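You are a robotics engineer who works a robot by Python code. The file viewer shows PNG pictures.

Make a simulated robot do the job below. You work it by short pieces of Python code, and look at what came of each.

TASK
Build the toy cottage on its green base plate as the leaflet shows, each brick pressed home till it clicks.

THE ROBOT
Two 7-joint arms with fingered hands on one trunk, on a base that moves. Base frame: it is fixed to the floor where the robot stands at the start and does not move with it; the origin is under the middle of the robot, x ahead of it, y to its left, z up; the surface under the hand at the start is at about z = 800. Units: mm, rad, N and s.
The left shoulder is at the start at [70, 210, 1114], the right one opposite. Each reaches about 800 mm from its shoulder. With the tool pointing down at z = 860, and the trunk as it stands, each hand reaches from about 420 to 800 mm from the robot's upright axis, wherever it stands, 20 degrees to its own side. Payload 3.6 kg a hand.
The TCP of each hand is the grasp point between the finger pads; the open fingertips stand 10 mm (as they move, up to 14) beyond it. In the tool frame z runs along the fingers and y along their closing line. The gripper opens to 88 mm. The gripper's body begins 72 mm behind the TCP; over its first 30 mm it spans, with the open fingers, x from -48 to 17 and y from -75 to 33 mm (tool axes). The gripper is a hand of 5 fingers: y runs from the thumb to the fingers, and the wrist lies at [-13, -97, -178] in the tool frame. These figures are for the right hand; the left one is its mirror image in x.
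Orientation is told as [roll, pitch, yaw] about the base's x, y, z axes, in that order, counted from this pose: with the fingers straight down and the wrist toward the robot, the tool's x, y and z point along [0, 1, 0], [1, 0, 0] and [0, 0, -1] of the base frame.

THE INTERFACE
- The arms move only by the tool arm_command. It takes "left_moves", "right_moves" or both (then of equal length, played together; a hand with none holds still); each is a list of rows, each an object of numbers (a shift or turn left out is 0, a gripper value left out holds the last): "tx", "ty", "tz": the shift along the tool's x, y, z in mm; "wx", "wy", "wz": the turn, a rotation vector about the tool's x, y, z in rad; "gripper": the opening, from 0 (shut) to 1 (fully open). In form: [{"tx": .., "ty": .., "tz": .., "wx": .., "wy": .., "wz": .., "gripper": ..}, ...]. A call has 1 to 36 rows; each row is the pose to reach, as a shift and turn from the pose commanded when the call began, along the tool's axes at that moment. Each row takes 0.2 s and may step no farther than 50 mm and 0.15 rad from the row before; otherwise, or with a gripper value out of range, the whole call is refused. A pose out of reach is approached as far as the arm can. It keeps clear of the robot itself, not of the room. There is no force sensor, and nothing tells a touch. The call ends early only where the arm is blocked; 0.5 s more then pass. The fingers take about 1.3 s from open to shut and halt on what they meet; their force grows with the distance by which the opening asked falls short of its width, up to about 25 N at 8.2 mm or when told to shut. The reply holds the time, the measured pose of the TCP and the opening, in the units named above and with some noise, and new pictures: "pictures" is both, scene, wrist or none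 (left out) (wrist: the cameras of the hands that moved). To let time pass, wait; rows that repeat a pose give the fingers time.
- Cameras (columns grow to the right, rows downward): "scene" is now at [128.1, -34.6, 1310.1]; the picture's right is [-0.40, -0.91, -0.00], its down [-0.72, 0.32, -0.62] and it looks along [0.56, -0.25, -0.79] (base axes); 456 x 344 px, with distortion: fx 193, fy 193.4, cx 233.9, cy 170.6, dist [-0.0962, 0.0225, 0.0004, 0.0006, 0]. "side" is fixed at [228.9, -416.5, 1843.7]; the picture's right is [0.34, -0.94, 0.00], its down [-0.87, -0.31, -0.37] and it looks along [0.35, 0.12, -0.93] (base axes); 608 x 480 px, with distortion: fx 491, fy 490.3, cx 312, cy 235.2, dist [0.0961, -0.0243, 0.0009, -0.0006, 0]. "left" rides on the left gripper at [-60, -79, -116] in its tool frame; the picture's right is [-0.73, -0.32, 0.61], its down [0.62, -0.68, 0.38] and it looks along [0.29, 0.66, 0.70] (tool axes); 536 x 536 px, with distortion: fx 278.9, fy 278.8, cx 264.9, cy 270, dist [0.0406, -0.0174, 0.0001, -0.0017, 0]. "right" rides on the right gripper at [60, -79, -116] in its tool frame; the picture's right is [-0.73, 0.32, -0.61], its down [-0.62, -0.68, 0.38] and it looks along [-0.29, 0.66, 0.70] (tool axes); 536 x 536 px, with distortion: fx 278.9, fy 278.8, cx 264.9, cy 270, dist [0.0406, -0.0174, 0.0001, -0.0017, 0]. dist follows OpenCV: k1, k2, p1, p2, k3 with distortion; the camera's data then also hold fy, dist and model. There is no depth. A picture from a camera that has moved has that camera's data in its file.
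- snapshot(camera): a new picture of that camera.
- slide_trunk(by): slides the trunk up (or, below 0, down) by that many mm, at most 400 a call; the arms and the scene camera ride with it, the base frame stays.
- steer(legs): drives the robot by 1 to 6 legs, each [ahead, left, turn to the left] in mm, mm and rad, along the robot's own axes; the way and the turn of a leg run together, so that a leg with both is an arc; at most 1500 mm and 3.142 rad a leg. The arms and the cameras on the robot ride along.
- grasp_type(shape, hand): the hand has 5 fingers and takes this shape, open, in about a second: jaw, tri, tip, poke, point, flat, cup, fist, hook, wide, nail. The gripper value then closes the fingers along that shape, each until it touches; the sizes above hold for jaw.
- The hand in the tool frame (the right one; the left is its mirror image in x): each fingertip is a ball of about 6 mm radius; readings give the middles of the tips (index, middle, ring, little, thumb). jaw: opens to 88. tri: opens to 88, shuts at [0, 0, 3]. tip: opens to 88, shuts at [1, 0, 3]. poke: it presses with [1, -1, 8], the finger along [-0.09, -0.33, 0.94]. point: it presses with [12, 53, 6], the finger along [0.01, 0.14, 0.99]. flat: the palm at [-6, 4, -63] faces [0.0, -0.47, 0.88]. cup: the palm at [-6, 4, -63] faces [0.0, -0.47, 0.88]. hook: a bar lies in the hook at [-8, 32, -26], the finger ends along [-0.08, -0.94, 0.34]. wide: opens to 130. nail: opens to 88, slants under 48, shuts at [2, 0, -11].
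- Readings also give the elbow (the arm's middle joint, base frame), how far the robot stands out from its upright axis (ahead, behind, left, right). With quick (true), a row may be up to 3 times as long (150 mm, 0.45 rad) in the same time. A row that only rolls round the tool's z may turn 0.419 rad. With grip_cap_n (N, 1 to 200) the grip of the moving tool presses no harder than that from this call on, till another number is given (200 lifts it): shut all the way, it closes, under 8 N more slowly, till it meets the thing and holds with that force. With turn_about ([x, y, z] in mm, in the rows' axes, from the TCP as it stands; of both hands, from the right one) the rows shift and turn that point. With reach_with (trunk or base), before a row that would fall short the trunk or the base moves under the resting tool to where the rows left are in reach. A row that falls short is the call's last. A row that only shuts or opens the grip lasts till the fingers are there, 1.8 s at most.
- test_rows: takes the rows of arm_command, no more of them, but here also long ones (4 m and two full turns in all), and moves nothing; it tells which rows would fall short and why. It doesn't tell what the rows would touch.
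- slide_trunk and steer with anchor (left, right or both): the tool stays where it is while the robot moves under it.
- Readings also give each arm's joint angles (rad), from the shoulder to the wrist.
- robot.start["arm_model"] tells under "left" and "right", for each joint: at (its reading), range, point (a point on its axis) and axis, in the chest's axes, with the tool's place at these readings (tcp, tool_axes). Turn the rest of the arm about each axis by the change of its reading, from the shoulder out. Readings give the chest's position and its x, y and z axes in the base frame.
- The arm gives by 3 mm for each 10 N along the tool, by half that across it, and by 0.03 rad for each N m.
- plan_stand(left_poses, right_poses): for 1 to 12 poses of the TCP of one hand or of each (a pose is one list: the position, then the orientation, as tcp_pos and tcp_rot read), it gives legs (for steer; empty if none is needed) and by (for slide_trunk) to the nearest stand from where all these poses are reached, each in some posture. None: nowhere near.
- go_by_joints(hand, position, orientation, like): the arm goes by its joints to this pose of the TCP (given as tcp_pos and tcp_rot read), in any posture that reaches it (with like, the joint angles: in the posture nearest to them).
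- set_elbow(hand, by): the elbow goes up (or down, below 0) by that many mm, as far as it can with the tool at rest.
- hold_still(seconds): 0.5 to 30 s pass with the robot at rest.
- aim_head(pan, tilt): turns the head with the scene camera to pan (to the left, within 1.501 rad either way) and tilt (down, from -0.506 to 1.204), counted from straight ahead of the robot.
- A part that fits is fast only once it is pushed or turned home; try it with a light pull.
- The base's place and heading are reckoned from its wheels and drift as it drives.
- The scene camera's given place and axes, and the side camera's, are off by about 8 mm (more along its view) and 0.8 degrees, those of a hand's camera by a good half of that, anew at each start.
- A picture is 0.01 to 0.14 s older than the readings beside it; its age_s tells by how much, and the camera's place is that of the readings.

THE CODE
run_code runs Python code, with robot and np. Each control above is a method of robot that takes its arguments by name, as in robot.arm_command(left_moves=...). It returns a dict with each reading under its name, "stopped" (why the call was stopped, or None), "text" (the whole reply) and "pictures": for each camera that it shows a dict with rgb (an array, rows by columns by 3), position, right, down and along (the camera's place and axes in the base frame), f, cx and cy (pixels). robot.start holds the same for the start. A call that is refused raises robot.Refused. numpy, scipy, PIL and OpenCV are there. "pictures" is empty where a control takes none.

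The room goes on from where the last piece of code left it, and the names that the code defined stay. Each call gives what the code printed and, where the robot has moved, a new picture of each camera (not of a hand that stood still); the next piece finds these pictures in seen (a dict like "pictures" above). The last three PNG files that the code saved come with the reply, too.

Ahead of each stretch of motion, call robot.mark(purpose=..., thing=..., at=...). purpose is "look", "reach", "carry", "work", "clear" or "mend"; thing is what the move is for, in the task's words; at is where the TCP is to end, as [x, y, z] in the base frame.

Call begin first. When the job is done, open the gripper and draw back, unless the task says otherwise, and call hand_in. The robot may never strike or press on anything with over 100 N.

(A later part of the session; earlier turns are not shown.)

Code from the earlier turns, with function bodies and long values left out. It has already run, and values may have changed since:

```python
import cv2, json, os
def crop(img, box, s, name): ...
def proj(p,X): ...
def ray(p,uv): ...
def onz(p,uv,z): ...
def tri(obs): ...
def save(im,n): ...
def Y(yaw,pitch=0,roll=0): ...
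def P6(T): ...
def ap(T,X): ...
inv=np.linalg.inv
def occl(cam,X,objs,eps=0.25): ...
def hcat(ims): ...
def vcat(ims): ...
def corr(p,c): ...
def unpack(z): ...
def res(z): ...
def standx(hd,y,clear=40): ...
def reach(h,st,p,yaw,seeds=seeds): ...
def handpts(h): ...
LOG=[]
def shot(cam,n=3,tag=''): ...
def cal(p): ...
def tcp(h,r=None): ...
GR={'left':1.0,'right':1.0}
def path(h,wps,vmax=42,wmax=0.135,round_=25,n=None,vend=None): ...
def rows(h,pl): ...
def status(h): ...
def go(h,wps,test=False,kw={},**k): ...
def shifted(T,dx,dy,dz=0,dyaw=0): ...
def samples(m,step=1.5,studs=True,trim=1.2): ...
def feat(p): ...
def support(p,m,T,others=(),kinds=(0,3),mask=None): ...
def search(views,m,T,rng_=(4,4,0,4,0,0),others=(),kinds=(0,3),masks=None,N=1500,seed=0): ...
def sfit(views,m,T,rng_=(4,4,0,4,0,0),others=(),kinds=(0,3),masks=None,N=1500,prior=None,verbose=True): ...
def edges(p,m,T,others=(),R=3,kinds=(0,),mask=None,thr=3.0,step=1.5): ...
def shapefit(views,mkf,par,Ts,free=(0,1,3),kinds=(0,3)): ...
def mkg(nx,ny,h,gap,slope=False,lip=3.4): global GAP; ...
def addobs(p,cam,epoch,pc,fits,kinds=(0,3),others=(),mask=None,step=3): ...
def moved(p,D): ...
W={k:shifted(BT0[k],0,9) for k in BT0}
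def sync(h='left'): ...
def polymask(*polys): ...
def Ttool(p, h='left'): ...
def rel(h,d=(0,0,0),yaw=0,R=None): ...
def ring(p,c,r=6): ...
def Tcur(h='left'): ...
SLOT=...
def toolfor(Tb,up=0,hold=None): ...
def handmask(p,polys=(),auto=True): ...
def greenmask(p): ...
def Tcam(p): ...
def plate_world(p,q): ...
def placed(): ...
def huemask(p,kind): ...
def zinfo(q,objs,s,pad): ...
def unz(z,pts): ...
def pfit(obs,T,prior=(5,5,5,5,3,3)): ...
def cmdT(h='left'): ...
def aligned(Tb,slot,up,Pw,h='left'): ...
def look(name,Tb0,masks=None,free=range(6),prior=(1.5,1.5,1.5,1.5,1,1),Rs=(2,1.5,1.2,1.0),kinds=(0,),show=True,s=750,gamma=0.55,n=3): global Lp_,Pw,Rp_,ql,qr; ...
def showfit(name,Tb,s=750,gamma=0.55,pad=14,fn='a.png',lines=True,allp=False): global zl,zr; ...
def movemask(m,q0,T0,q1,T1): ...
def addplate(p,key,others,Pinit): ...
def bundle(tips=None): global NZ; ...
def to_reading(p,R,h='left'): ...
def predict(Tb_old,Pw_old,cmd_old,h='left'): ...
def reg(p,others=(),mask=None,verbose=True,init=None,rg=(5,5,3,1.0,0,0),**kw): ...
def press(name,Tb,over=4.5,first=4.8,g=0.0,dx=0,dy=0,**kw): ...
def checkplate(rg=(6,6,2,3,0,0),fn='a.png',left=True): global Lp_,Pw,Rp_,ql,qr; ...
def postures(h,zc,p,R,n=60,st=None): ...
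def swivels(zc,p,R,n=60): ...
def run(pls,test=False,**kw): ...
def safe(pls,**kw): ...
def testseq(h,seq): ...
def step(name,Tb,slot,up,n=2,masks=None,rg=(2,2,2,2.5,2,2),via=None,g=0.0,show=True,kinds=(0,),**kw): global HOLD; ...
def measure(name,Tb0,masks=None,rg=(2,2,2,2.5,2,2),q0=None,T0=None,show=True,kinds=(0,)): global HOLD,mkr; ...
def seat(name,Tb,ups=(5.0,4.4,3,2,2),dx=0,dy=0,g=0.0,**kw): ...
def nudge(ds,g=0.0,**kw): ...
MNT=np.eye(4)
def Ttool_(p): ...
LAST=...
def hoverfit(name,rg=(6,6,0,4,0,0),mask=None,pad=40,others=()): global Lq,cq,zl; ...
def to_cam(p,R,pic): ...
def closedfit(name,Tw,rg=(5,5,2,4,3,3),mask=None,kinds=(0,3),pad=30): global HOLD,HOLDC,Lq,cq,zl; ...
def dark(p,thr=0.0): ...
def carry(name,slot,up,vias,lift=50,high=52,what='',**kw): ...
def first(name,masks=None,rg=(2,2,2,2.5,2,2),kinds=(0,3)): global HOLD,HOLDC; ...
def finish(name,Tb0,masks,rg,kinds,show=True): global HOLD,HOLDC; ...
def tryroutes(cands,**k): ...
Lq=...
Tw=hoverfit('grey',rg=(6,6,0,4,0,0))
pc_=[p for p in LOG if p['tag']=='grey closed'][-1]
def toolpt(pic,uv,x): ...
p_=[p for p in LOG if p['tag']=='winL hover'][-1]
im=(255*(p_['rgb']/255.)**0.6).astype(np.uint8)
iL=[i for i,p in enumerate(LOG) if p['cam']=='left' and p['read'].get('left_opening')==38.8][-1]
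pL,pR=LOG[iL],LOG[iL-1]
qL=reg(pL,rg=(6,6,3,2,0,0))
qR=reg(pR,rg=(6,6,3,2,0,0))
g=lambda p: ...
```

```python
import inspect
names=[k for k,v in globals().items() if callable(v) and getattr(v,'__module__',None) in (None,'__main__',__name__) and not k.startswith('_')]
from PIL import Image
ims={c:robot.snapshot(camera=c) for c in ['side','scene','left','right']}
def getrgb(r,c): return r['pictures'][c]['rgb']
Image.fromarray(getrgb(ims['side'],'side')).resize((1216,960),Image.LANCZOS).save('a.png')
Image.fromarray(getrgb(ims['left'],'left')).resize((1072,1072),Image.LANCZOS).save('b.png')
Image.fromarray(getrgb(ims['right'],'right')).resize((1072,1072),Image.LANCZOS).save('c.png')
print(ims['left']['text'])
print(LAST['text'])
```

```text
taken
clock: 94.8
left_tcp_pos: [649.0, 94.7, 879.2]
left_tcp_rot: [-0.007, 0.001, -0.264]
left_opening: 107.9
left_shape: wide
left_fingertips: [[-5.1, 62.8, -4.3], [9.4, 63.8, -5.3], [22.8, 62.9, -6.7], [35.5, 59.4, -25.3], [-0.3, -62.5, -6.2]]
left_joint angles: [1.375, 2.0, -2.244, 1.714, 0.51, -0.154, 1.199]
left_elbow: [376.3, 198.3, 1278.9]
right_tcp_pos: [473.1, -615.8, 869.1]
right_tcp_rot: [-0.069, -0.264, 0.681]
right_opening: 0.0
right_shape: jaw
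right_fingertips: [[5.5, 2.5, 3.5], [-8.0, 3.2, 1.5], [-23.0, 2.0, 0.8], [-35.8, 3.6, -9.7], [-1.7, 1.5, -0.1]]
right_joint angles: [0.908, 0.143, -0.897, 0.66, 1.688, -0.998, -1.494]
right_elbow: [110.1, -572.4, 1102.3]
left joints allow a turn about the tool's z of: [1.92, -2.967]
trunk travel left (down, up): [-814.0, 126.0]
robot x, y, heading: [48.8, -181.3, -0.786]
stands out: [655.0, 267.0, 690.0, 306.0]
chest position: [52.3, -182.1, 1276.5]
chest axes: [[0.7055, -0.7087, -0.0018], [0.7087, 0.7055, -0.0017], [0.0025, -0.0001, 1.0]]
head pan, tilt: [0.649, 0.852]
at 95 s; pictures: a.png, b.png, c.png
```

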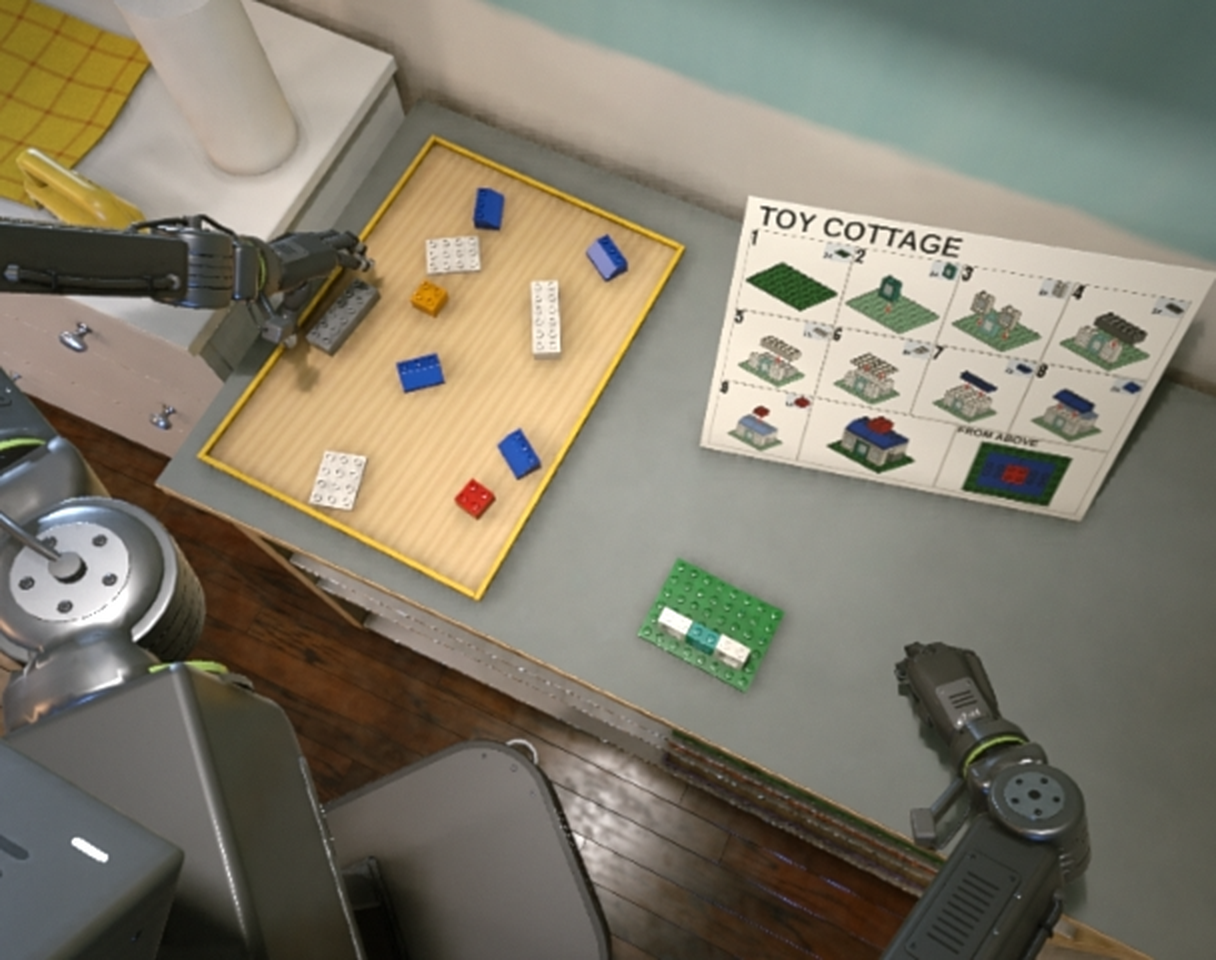

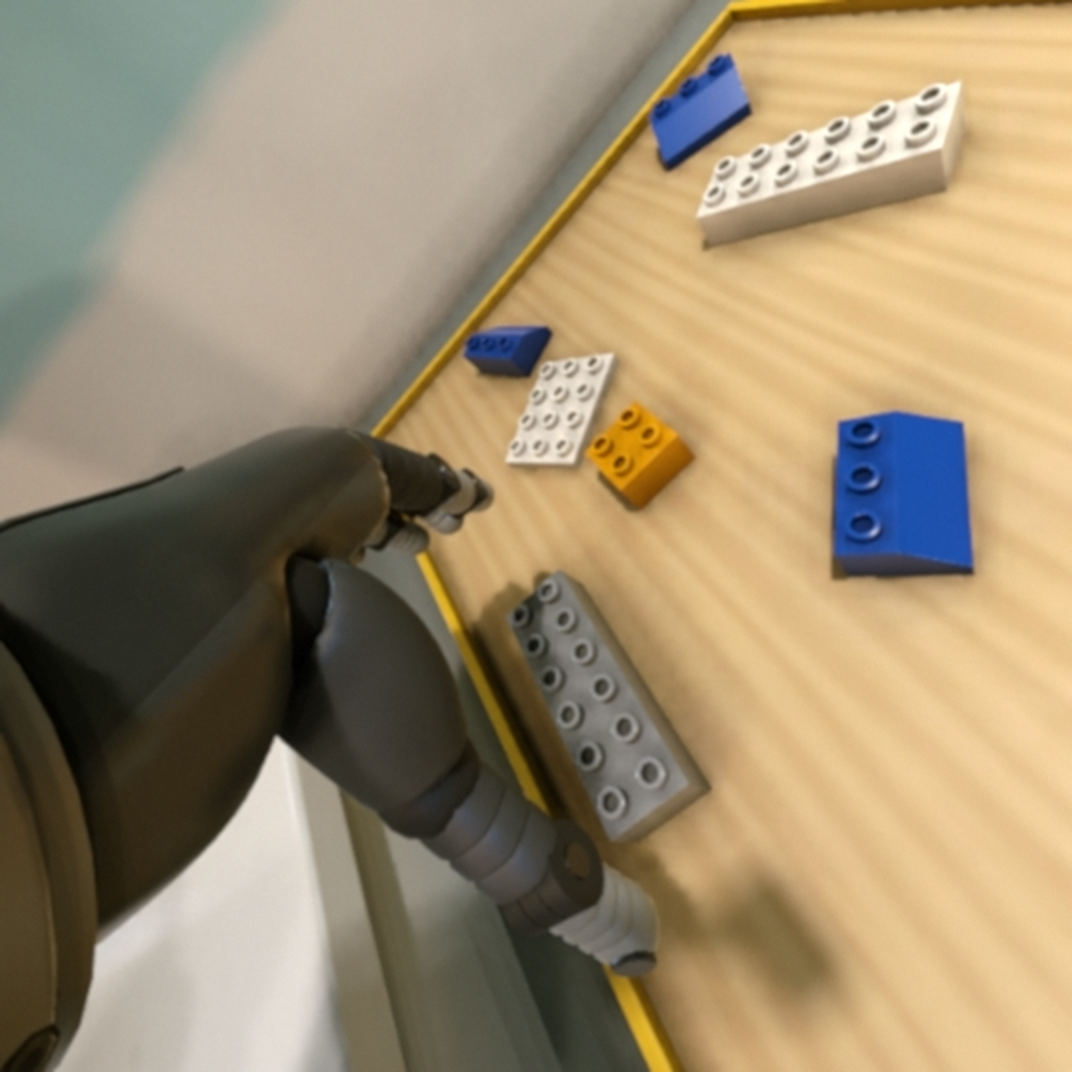

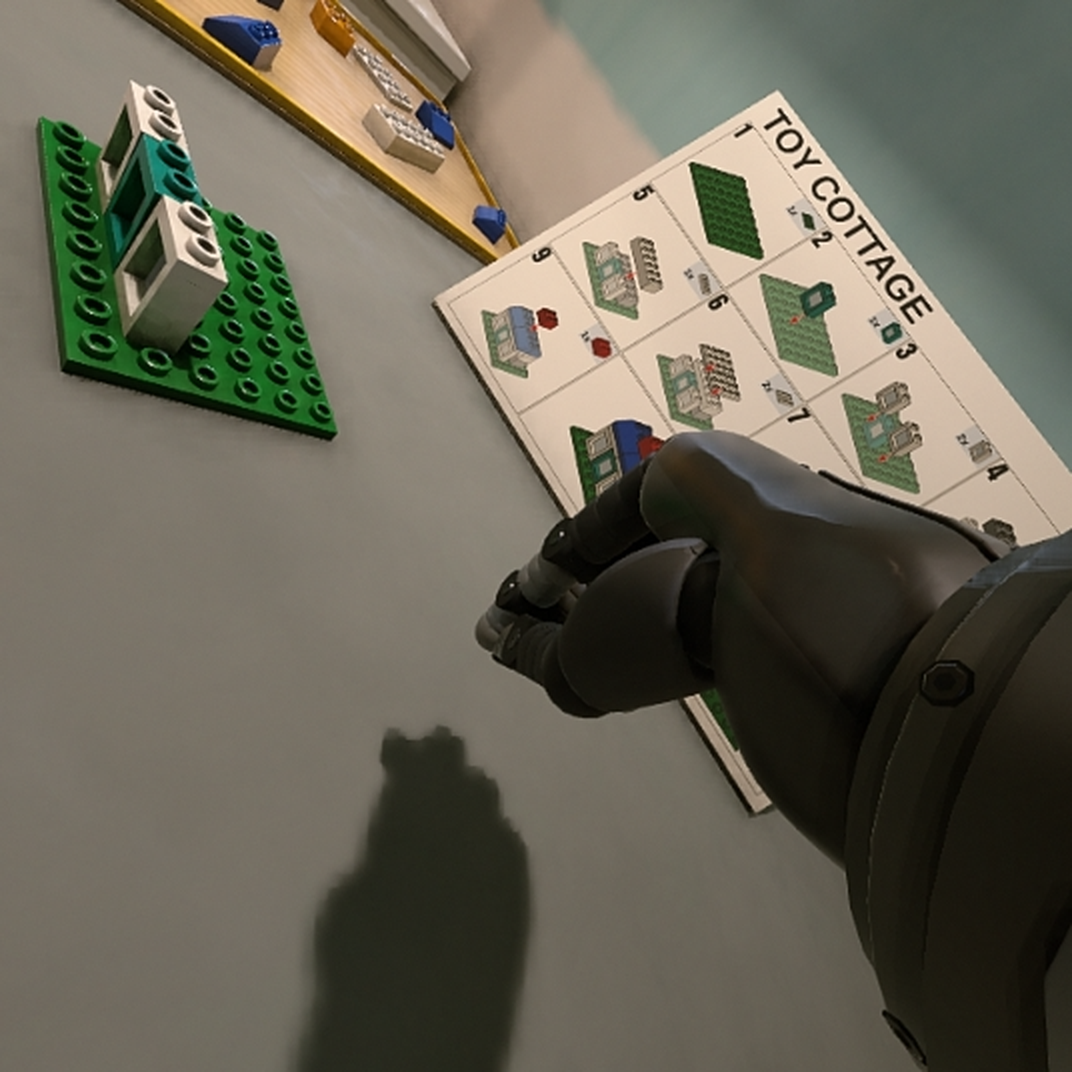

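```python
for i,p in enumerate(LOG):
    r=p['read']; c=p['cam']
    print(i,c,p['tag'],r.get(c+'_shape'),r.get(c+'_opening'),r.get(c+'_tcp_pos'))
a=cv2.resize((255*(LOG[66]['rgb']/255.)**0.6).astype(np.uint8),None,fx=2,fy=2,interpolation=cv2.INTER_CUBIC); save(a,'a.png')
a=cv2.resize((255*(LOG[67]['rgb']/255.)**0.6).astype(np.uint8),None,fx=2,fy=2,interpolation=cv2.INTER_CUBIC); save(a,'b.png')
```

```text
0 left after drive jaw 87.8 [476.6, -555.8, 1097.8]
1 left door hover tip 52.3 [797.2, 95.2, 884.0]
2 right obs jaw 0.0 [472.3, -614.8, 868.7]
3 side  None None None
4 left door open tip 52.3 [860.8, 90.2, 832.9]
5 left door closed tip 22.3 [862.7, 86.9, 828.8]
6 right  jaw 0.0 [472.4, -614.8, 868.8]
7 side  None None None
8 left  tip 24.0 [862.7, 86.9, 828.8]
9 right  jaw 0.0 [472.4, -614.8, 868.8]
10 right  jaw 0.0 [472.4, -614.8, 868.8]
11 left door over tip 22.0 [435.9, -426.1, 843.2]
12 right  jaw 0.0 [472.1, -615.2, 868.7]
13 left  tip 21.5 [433.5, -426.2, 833.2]
14 right  jaw 0.0 [472.2, -615.1, 868.8]
15 left  tip 22.4 [435.3, -427.0, 827.4]
16 right  jaw 0.0 [471.9, -614.8, 869.0]
17 left  tip 25.2 [435.4, -427.2, 831.1]
18 right  jaw 0.0 [472.2, -615.2, 868.8]
19 right  jaw 0.0 [472.1, -615.1, 868.7]
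20 left  tip 45.9 [435.9, -428.0, 827.0]
21 right  jaw 0.0 [472.3, -616.6, 869.1]
22 left winR hover tri 34.3 [468.9, -123.8, 867.2]
23 left winR closed tri 5.8 [471.7, -126.1, 838.0]
24 right  jaw 0.0 [472.8, -616.1, 869.5]
25 side  None None None
26 left  tri 3.9 [438.3, -389.2, 850.2]
27 right  jaw 0.0 [471.4, -615.0, 868.9]
28 left  tri 3.8 [438.0, -392.0, 836.4]
29 right  jaw 0.0 [471.7, -614.9, 868.8]
30 left  tri 3.9 [439.2, -396.1, 831.1]
31 right  jaw 0.0 [471.3, -615.7, 869.3]
32 left  tri 3.2 [438.9, -395.1, 832.8]
33 right  jaw 0.0 [471.9, -616.2, 868.1]
34 left  tri 3.2 [437.1, -396.0, 832.0]
35 right  jaw 0.0 [471.7, -615.9, 868.3]
36 left  tri 3.8 [438.7, -394.2, 827.0]
37 right  jaw 0.0 [471.4, -616.6, 869.4]
38 left  tri 3.6 [439.1, -394.9, 829.4]
39 right  jaw 0.0 [471.6, -617.1, 868.1]
40 right  jaw 0.0 [471.8, -617.0, 868.1]
41 left  tri 39.4 [438.4, -395.3, 831.4]
42 side  None None None
43 right  jaw 0.0 [471.8, -617.0, 868.1]
44 left  tri 39.4 [438.4, -395.3, 831.4]
45 right  jaw 0.0 [472.1, -616.8, 868.0]
46 left  tri 43.0 [467.4, -343.1, 877.5]
47 left winL hover tip 36.8 [545.7, 112.8, 864.5]
48 left winL closed tip 3.3 [552.0, 107.8, 828.1]
49 left  tip 1.6 [446.9, -467.1, 841.8]
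50 right  jaw 0.0 [472.4, -616.7, 869.3]
51 left  tip 1.4 [446.0, -450.6, 830.5]
52 right  jaw 0.0 [472.4, -616.6, 869.3]
53 left  tip 1.5 [445.5, -449.6, 830.1]
54 right  jaw 0.0 [472.5, -616.5, 869.4]
55 left  tip 1.6 [445.1, -445.7, 830.5]
56 right  jaw 0.0 [472.5, -616.6, 869.3]
57 left  tip 2.8 [449.5, -445.4, 828.0]
58 right  jaw 0.0 [472.2, -616.2, 869.5]
59 left  tip 2.9 [446.9, -446.4, 827.3]
60 right  jaw 0.0 [472.4, -616.4, 869.5]
61 left  tip 1.2 [446.8, -443.1, 823.3]
62 right  jaw 0.0 [471.4, -615.2, 869.0]
63 left  tip 1.0 [447.5, -446.1, 823.5]
64 right  jaw 0.0 [472.6, -615.5, 868.0]
65 right  jaw 0.0 [472.4, -616.1, 869.3]
66 right  jaw 0.0 [472.1, -616.0, 869.5]
67 left  tip 38.8 [444.5, -446.0, 828.6]
68 right  jaw 0.0 [473.9, -615.6, 868.6]
69 left grey hover wide 115.4 [663.4, 106.6, 857.2]
70 left grey closed wide 93.4 [662.9, 110.2, 814.5]
71 left  wide 78.6 [493.3, -423.2, 826.0]
72 right  jaw 0.0 [472.3, -616.0, 868.5]
73 side  None None None
74 right  jaw 0.0 [472.3, -616.0, 868.5]
75 left  wide 107.9 [649.0, 94.7, 879.2]
76 left grey hover wide 107.9 [649.0, 94.7, 879.2]
at 95 s; pictures: a.png, b.png
```

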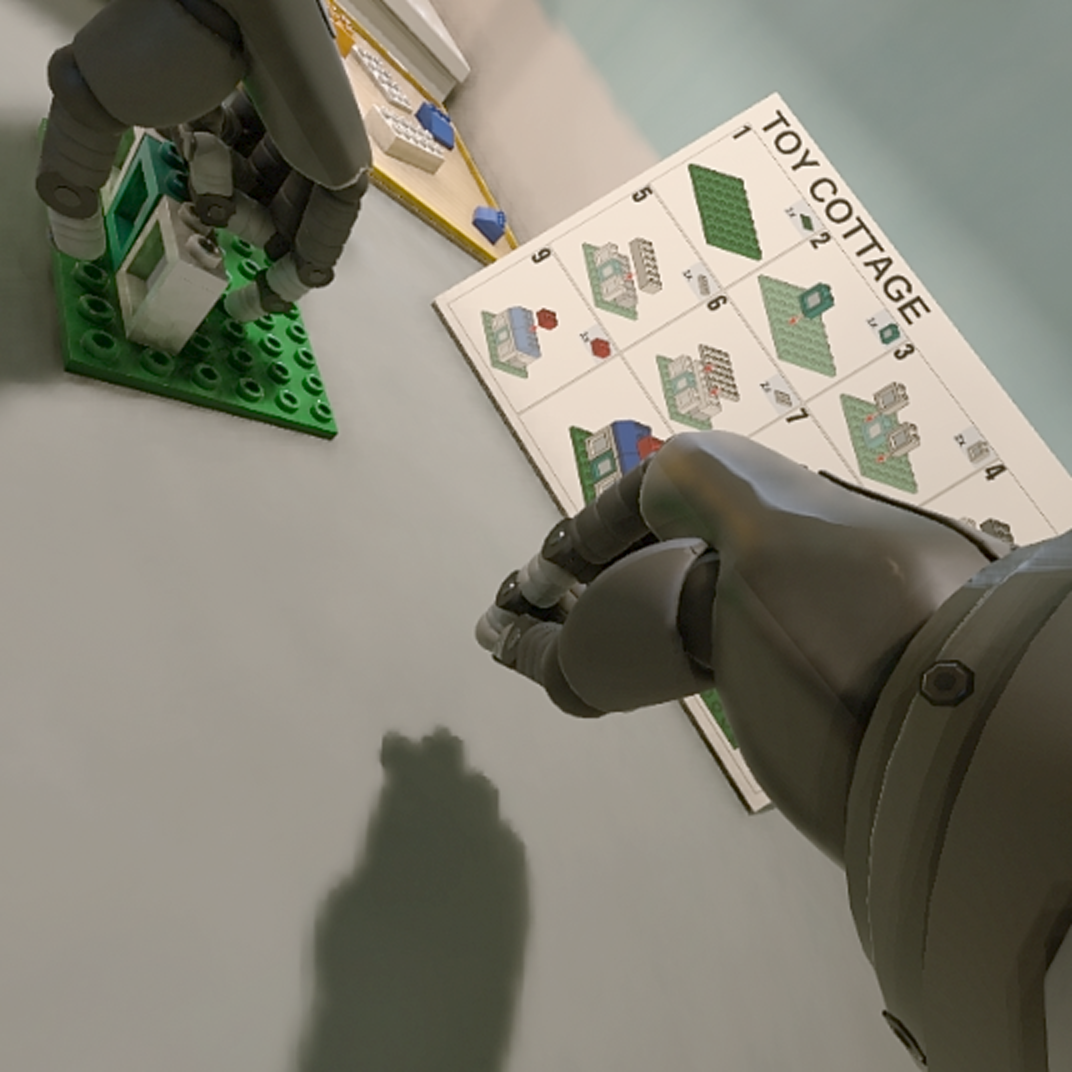

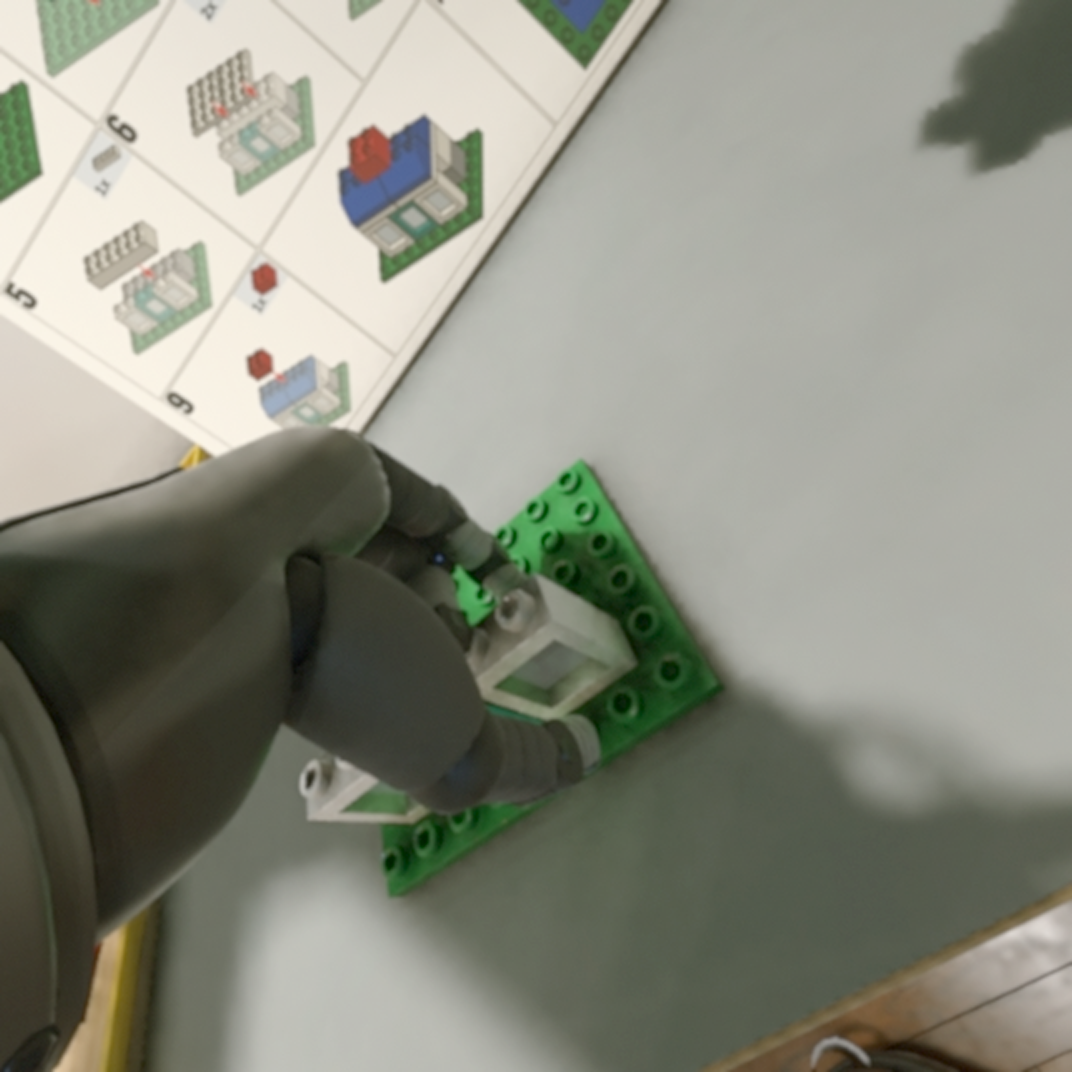

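```python
pR,pL=LOG[66],LOG[67]
print(pL['read']['left_fingertips'], pL['read']['left_tcp_rot'])
try:
    print(qR['position'],qL['position'])
except Exception as e: print(e)
Tt=Tcam(qL)@inv(MNT); print('tool in plate',P6(Tt).round(1))
X,e=tri([(qR,np.array([200/6,588/6])),(qL,np.array([170+675/6,210+990/6]))]); print(X.round(1),e,ap(inv(Tt),X).round(1))
tips=ap(Tt,pL['read']['left_fingertips']); print(tips.round(1))
im=cv2.resize((255*(pR['rgb'][0:190,0:200]/255.)**0.5).astype(np.uint8),None,fx=6,fy=6,interpolation=cv2.INTER_CUBIC)
# grid in tool plane x=0
for y in range(-50,51,10):
    P=ap(Tt,[[0,y,z] for z in np.linspace(-70,10,30)]); u=proj(qR,P)
    cv2.polylines(im,[((u+.5)*6).astype(np.int32)],False,(255,255,0) if y else (255,0,0),1)
    cv2.putText(im,str(y),tuple(((u[-1]+.5)*6).astype(int)),0,0.5,(255,255,0),1)
for z in range(-70,11,10):
    P=ap(Tt,[[0,y,z] for y in np.linspace(-50,50,30)]); u=proj(qR,P)
    cv2.polylines(im,[((u+.5)*6).astype(np.int32)],False,(0,255,255) if z else (255,0,0),1)
    cv2.putText(im,str(z),tuple(((u[-1]+.5)*6).astype(int)),0,0.5,(0,255,255),1)
for u in proj(qR,tips): cv2.drawMarker(im,tuple(((u+.5)*6).astype(int)),(255,0,255),0,14,2)
save(im,'a.png')
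```

```text
[[-0.3, 25.9, 3.1], [8.3, -2.8, -40.1], [21.3, -6.4, -45.9], [30.1, -6.9, -51.6], [-0.4, -25.9, 1.7]] [0.028, -0.007, -0.112]
[ 228.12015642 -103.38399477  164.32984062] [  96.66068354 -103.86088877  142.52700999]
tool in plate [  31.3  -24.    30.8 -179.3  178.6   -1.9]
[ 36.8 -56.7  41.5] [array([-0.8, -0.1]), array([-0.6, -0.8])] [ -4.7 -32.5 -11.6]
[[ 31.2   2.   28.3]
 [ 24.4 -27.9  71.1]
 [ 11.6 -31.8  77.2]
 [  3.  -32.5  83.2]
 [ 32.  -49.8  28.5]]
at 95 s; pictures: a.png
```

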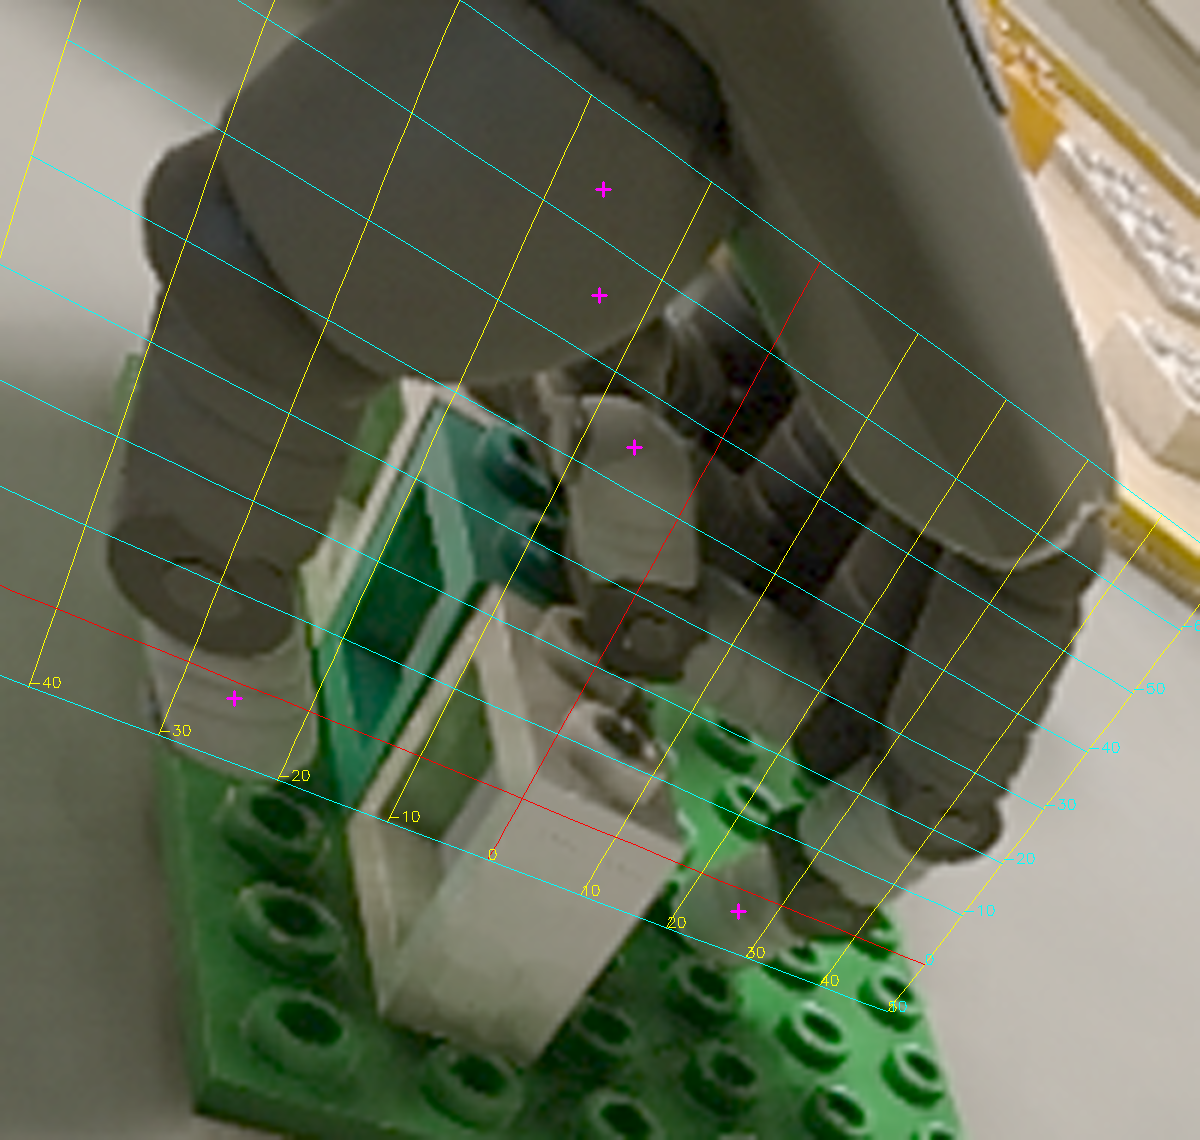

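```python
for i in (69,70,71): print(LOG[i]['read']['left_fingertips'],LOG[i]['read']['left_tcp_pos'],LOG[i]['read']['left_tcp_rot'])
def big(p,box,s,gam=0.6):
    x0,y0,x1,y1=box
    return cv2.resize((255*(p['rgb'][y0:y1,x0:x1]/255.)**gam).astype(np.uint8),None,fx=s,fy=s,interpolation=cv2.INTER_CUBIC)
save(big(LOG[70],(120,190,400,500),3.6),'a.png')
save(big(LOG[72],(0,0,260,240),4.5),'b.png')
```

```text
[[-5.9, 61.5, -5.8], [9.1, 62.6, -5.3], [23.5, 63.5, -8.1], [37.0, 59.9, -26.2], [0.7, -63.4, -6.0]] [663.4, 106.6, 857.2] [-0.002, -0.006, -0.192]
[[-4.7, 54.7, -0.2], [8.8, 50.6, 2.1], [23.2, 43.9, -0.1], [35.6, 44.3, -14.1], [0.1, -54.4, -1.7]] [662.9, 110.2, 814.5] [0.0, -0.007, -0.201]
[[-3.6, 40.1, 5.2], [8.9, 43.9, 4.9], [23.2, 43.9, -0.1], [35.6, 42.9, -12.7], [0.0, -45.5, 3.3]] [493.3, -423.2, 826.0] [-0.014, -0.015, -1.705]
at 95 s; pictures: a.png, b.png
```

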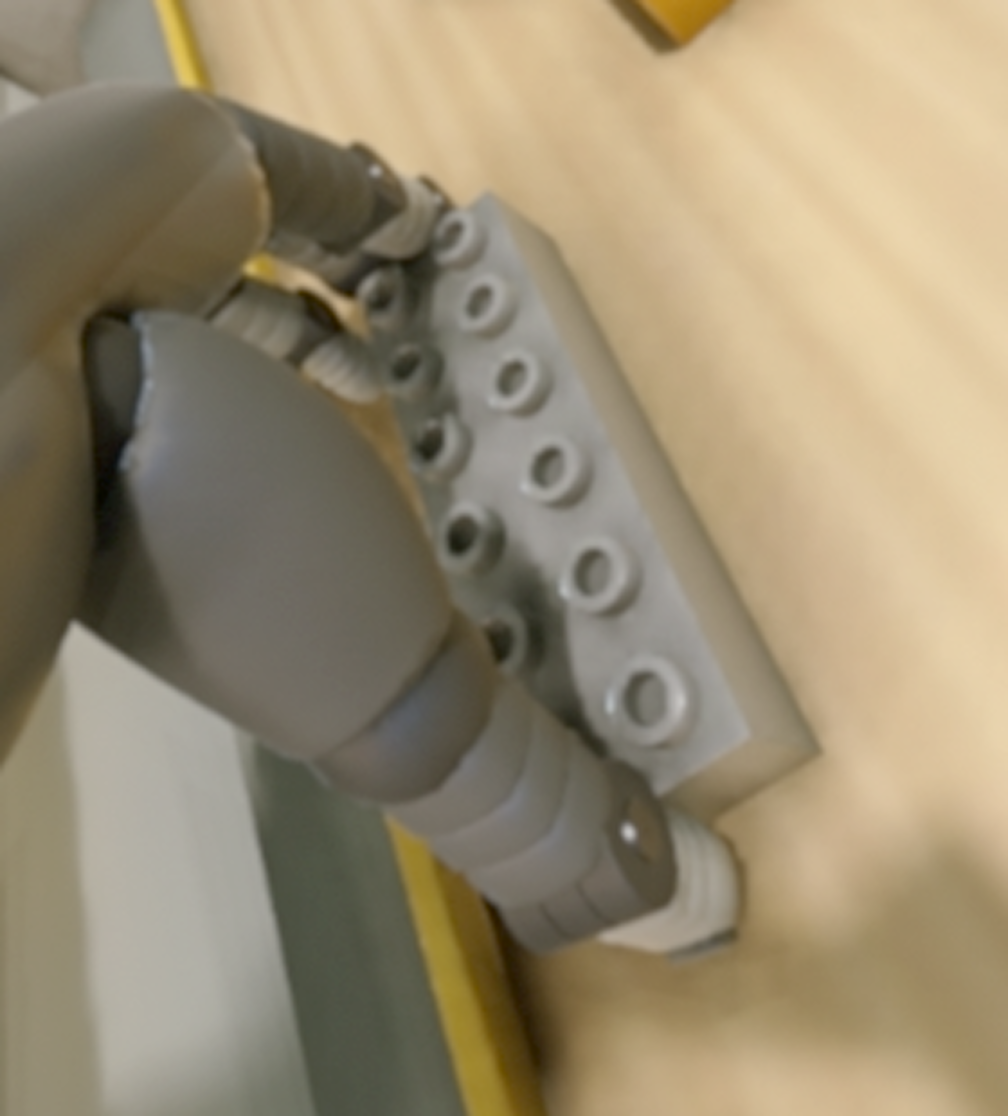

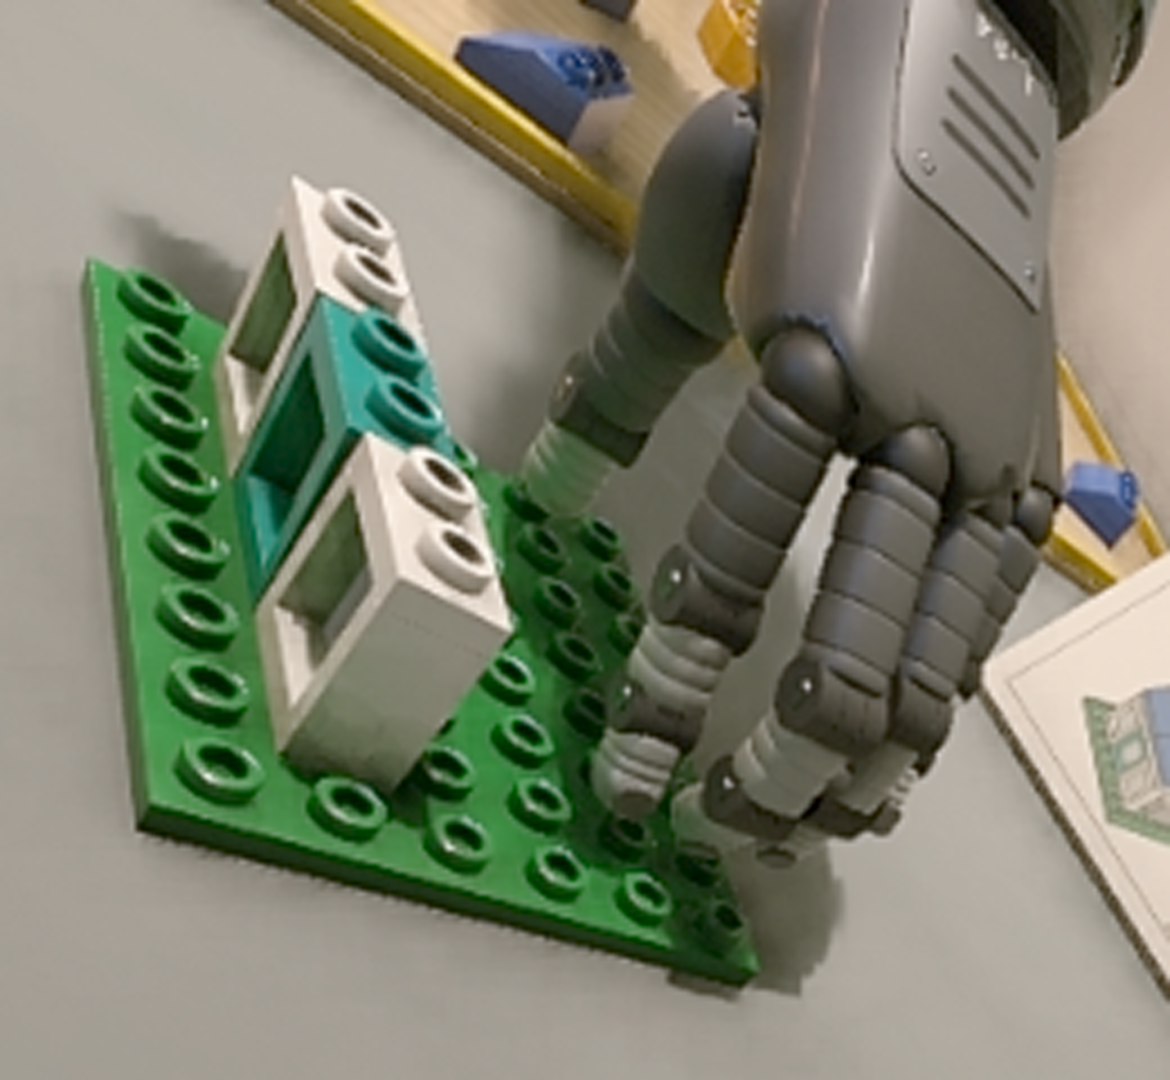

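```python
pL2,pR2=LOG[71],LOG[72]
Tt=Ttool_(pL2); qr2=moved(cal(pR2),inv(Tt)); ql2=moved(cal(pL2),inv(Tt))
print('cam in tool',qr2['position'].round(0))
a=big(pR2,(80,0,260,210),5.5,0.5); 
tp=np.array(pL2['read']['left_fingertips'])
for u in proj(qr2,tp): cv2.drawMarker(a,tuple(((u-[80,0]+.5)*5.5).astype(int)),(255,0,255),0,14,2)
save(a,'a.png')
b=big(pL2,(130,200,350,460),4.5,0.5)
for u in proj(ql2,tp): cv2.drawMarker(b,tuple(((u-[130,200]+.5)*4.5).astype(int)),(255,0,255),0,14,2)
save(b,'b.png')
def onx(q,uv,x):
    d=ray(q,np.array(uv,float)); t=(x-q['position'][0])/d[:,0]; return (q['position']+d*t[:,None]).round(1)
print('index',onx(qr2,np.array([[805,375],[675,580],[625,700]])/4.5,-9))
print('thumb IP',onx(qr2,np.array([[570,385]])/4.5,-6))
```

```text
cam in tool [-122.  231. -130.]
index [[ -9.   25.9 -64.2]
 [ -9.   28.8 -24.9]
 [ -9.   37.1  -4.8]]
thumb IP [[ -6.  -42.1 -13.6]]
at 95 s; pictures: a.png, b.png
```

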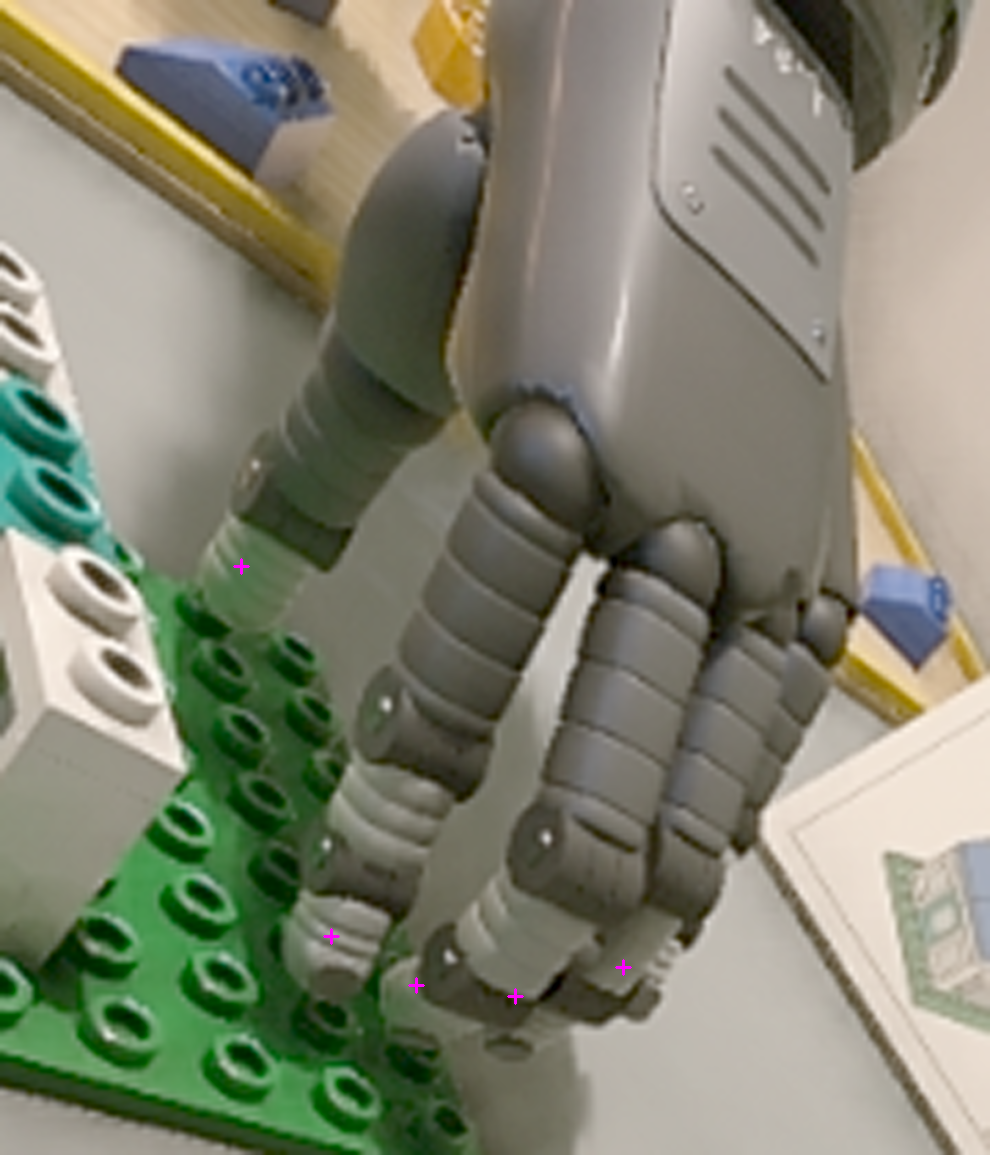

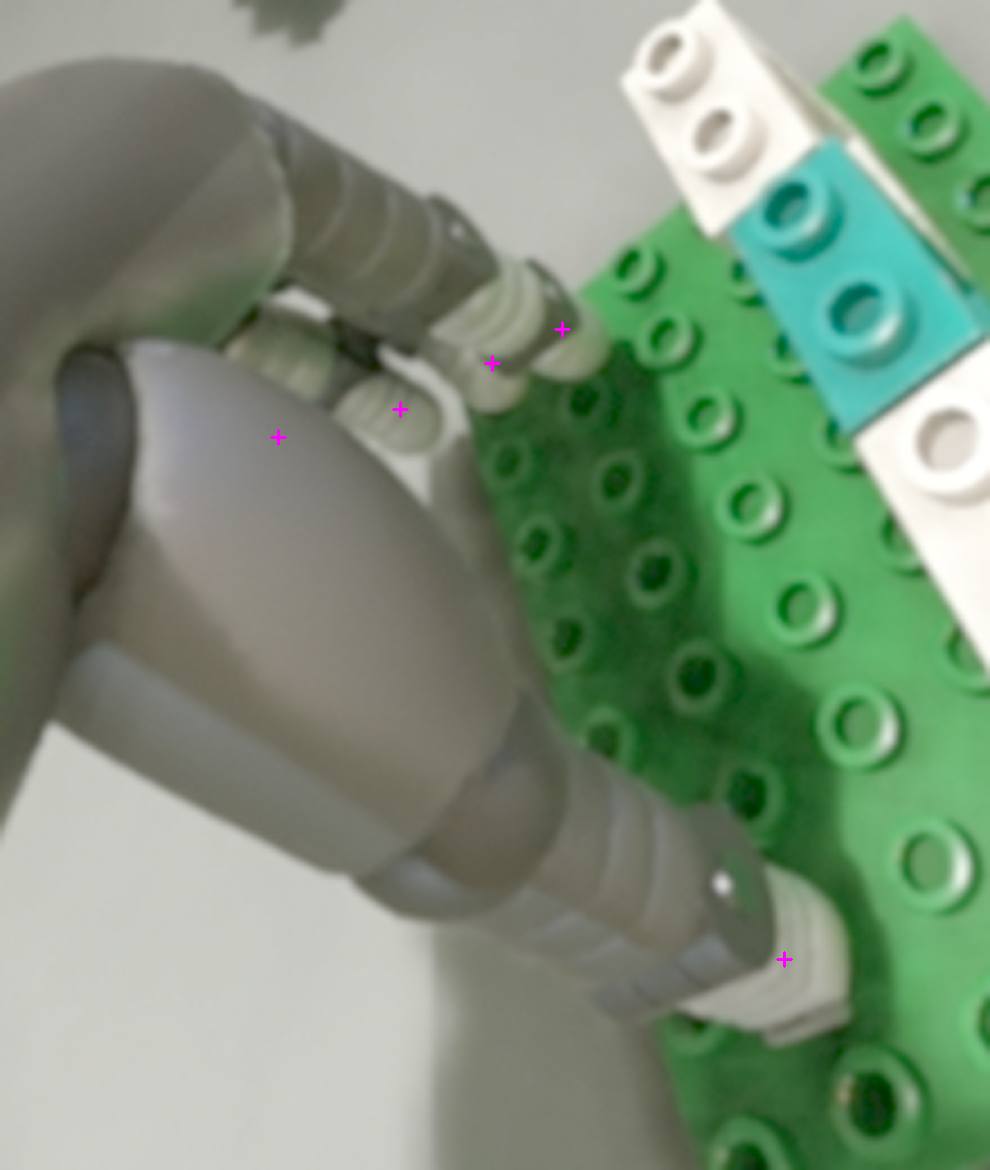

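```python
def tR(u): return np.array(u)/5.5+[80,0]-.5
def tL(u): return np.array(u)/4.5+[130,200]-.5
for n,a_,b_ in [('PIP',(380,715),(462,232)),('DIP',(322,855),(556,295)),('thumbIP',(250,480),(728,890))]:
    print(n,tri([(qr2,tR(a_)),(ql2,tL(b_))]))
print(tp)
```

```text
PIP (array([-11.47104139,  32.57841477, -26.02471809]), [array([0.4, 0. ]), array([ 0.5, -0.1])])
DIP (array([-9.28067572, 36.32794458, -4.4835361 ]), [array([0.1, 0. ]), array([ 0.1, -0. ])])
thumbIP (array([ -5.78654298, -42.64756996, -11.81969333]), [array([0.8, 0.2]), array([ 1.6, -0.4])])
[[ -3.6  40.1   5.2]
 [  8.9  43.9   4.9]
 [ 23.2  43.9  -0.1]
 [ 35.6  42.9 -12.7]
 [  0.  -45.5   3.3]]
at 95 s; pictures: none, as the robot has not moved
```

```python
W['grey']=Tw.copy(); print(P6(Tw).round(1))
Lq=LOG[76]; cq=cal(Lq)
# rim inner top edge pixels (from 2x picture)
for z in (806,810,814):
    print(z,ap(inv(Tw),onz(cq,np.array([[430,555],[490,680],[548,812]])/2.,z)).round(1).tolist())
sync()
g0=Tw[:3,3]
tryroutes([[(g0+[0,0,62],Y(-101)),(g0+[0,0,16],Y(-101))]])
Ts=W['base']@shifted(SLOT['grey'],0,11,4); print(P6(Ts).round(1))
ps=Ts[:3,3]+[0,0,16]
tryroutes([[(g0+[0,0,62],Y(-101)),(np.array([620,-150,890.]),Y(-55)),(np.array([540,-380,890.]),Y(-35)),(ps+[0,0,50],Y(-7.5)),(ps,Y(-7.5))],
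           [(g0+[0,0,62],Y(-101)),(np.array([600,-150,890.]),Y(-55)),(ps+[0,0,55],Y(-7.5)),(ps,Y(-7.5))]],vmax=48,wmax=0.145)
```

```text
[667.5 107.3 801.5 -11.    0.    0. ]
806 [[129.8, 49.5, 4.5], [38.5, 43.5, 4.5], [-23.5, 41.3, 4.5]]
810 [[125.0, 47.0, 8.5], [35.6, 41.1, 8.5], [-25.1, 38.9, 8.5]]
814 [[120.2, 44.5, 12.5], [32.7, 38.7, 12.5], [-26.6, 36.6, 12.5]]
0 14 every row is in reach
[ 500.2 -423.1  806.7  -97.6    0.     0. ]
0 27 left hand would fall short: row 20, 21, 22, 23, 24, 25, 26, 27 (row 20: joint 1, 2 at its end (1 is at the shoulder); short by 24.0 mm and 0.035 rad; another posture of the arm reaches the last pose; with reach_with the robot look
1 25 every row is in reach
at 95 s; pictures: scene, side
```

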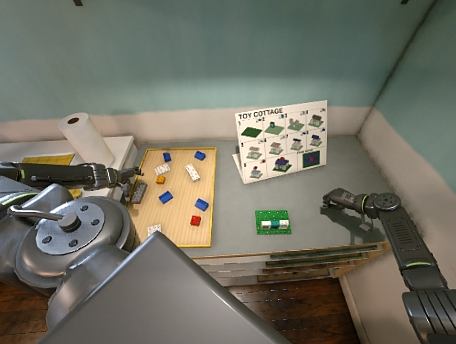

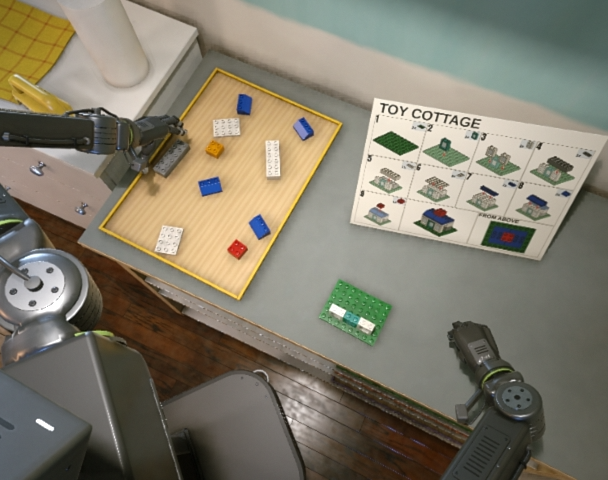

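```python
robot.mark(purpose='mend',thing='grey 2x6 brick',at=[float(v) for v in g0+[0,0,15]])
r=robot.grasp_type(shape='tip',hand='left'); LAST=r if 'left_tcp_pos' in r else LAST
GR['left']=1.0; sync()
ok=safe({'left':path('left',[(g0+[0,0,48],Y(-101),48/88)],wmax=0.14)})
print(ok,LAST['left_tcp_pos'],LAST['left_tcp_rot'],LAST['left_fingertips'])
Tw=hoverfit('grey'); print(P6(Tw).round(1))
```

```text
12 rows: every row is in reach
left fingertips at the last pose, as now bent (base frame): [[659.0, 60.0, 846.0], [676.0, 108.0, 886.0], [690.0, 109.0, 891.0], [700.0, 108.0, 895.0], [677.0, 157.0, 848.0]]
left at [668.6 106.5 848.1] rpy [  -0.11    0.11 -100.96] err [ 1.1 -0.8 -1.4] [0.13 0.09 0.04] open 46.2 q [ 0.86  1.37 -2.24  0.64  0.25  1.28  0.64] chest z 1275.9 t 98.7
True [668.6, 106.5, 848.1] [-0.002, 0.002, -1.762] [[0.6, 28.8, 2.7], [6.8, -3.4, -40.1], [19.9, -6.1, -46.3], [31.1, -6.5, -51.5], [0.3, -29.6, 2.2]]
fit [667.8  103.97 801.55 -10.87   0.     0.  ] n [308] med 0.33
expected [667.5 107.3 801.5 -11.    0.    0. ]
[667.8 104.  801.5 -10.9   0.    0. ]
at 99 s; pictures: scene, left, side, a.png
```

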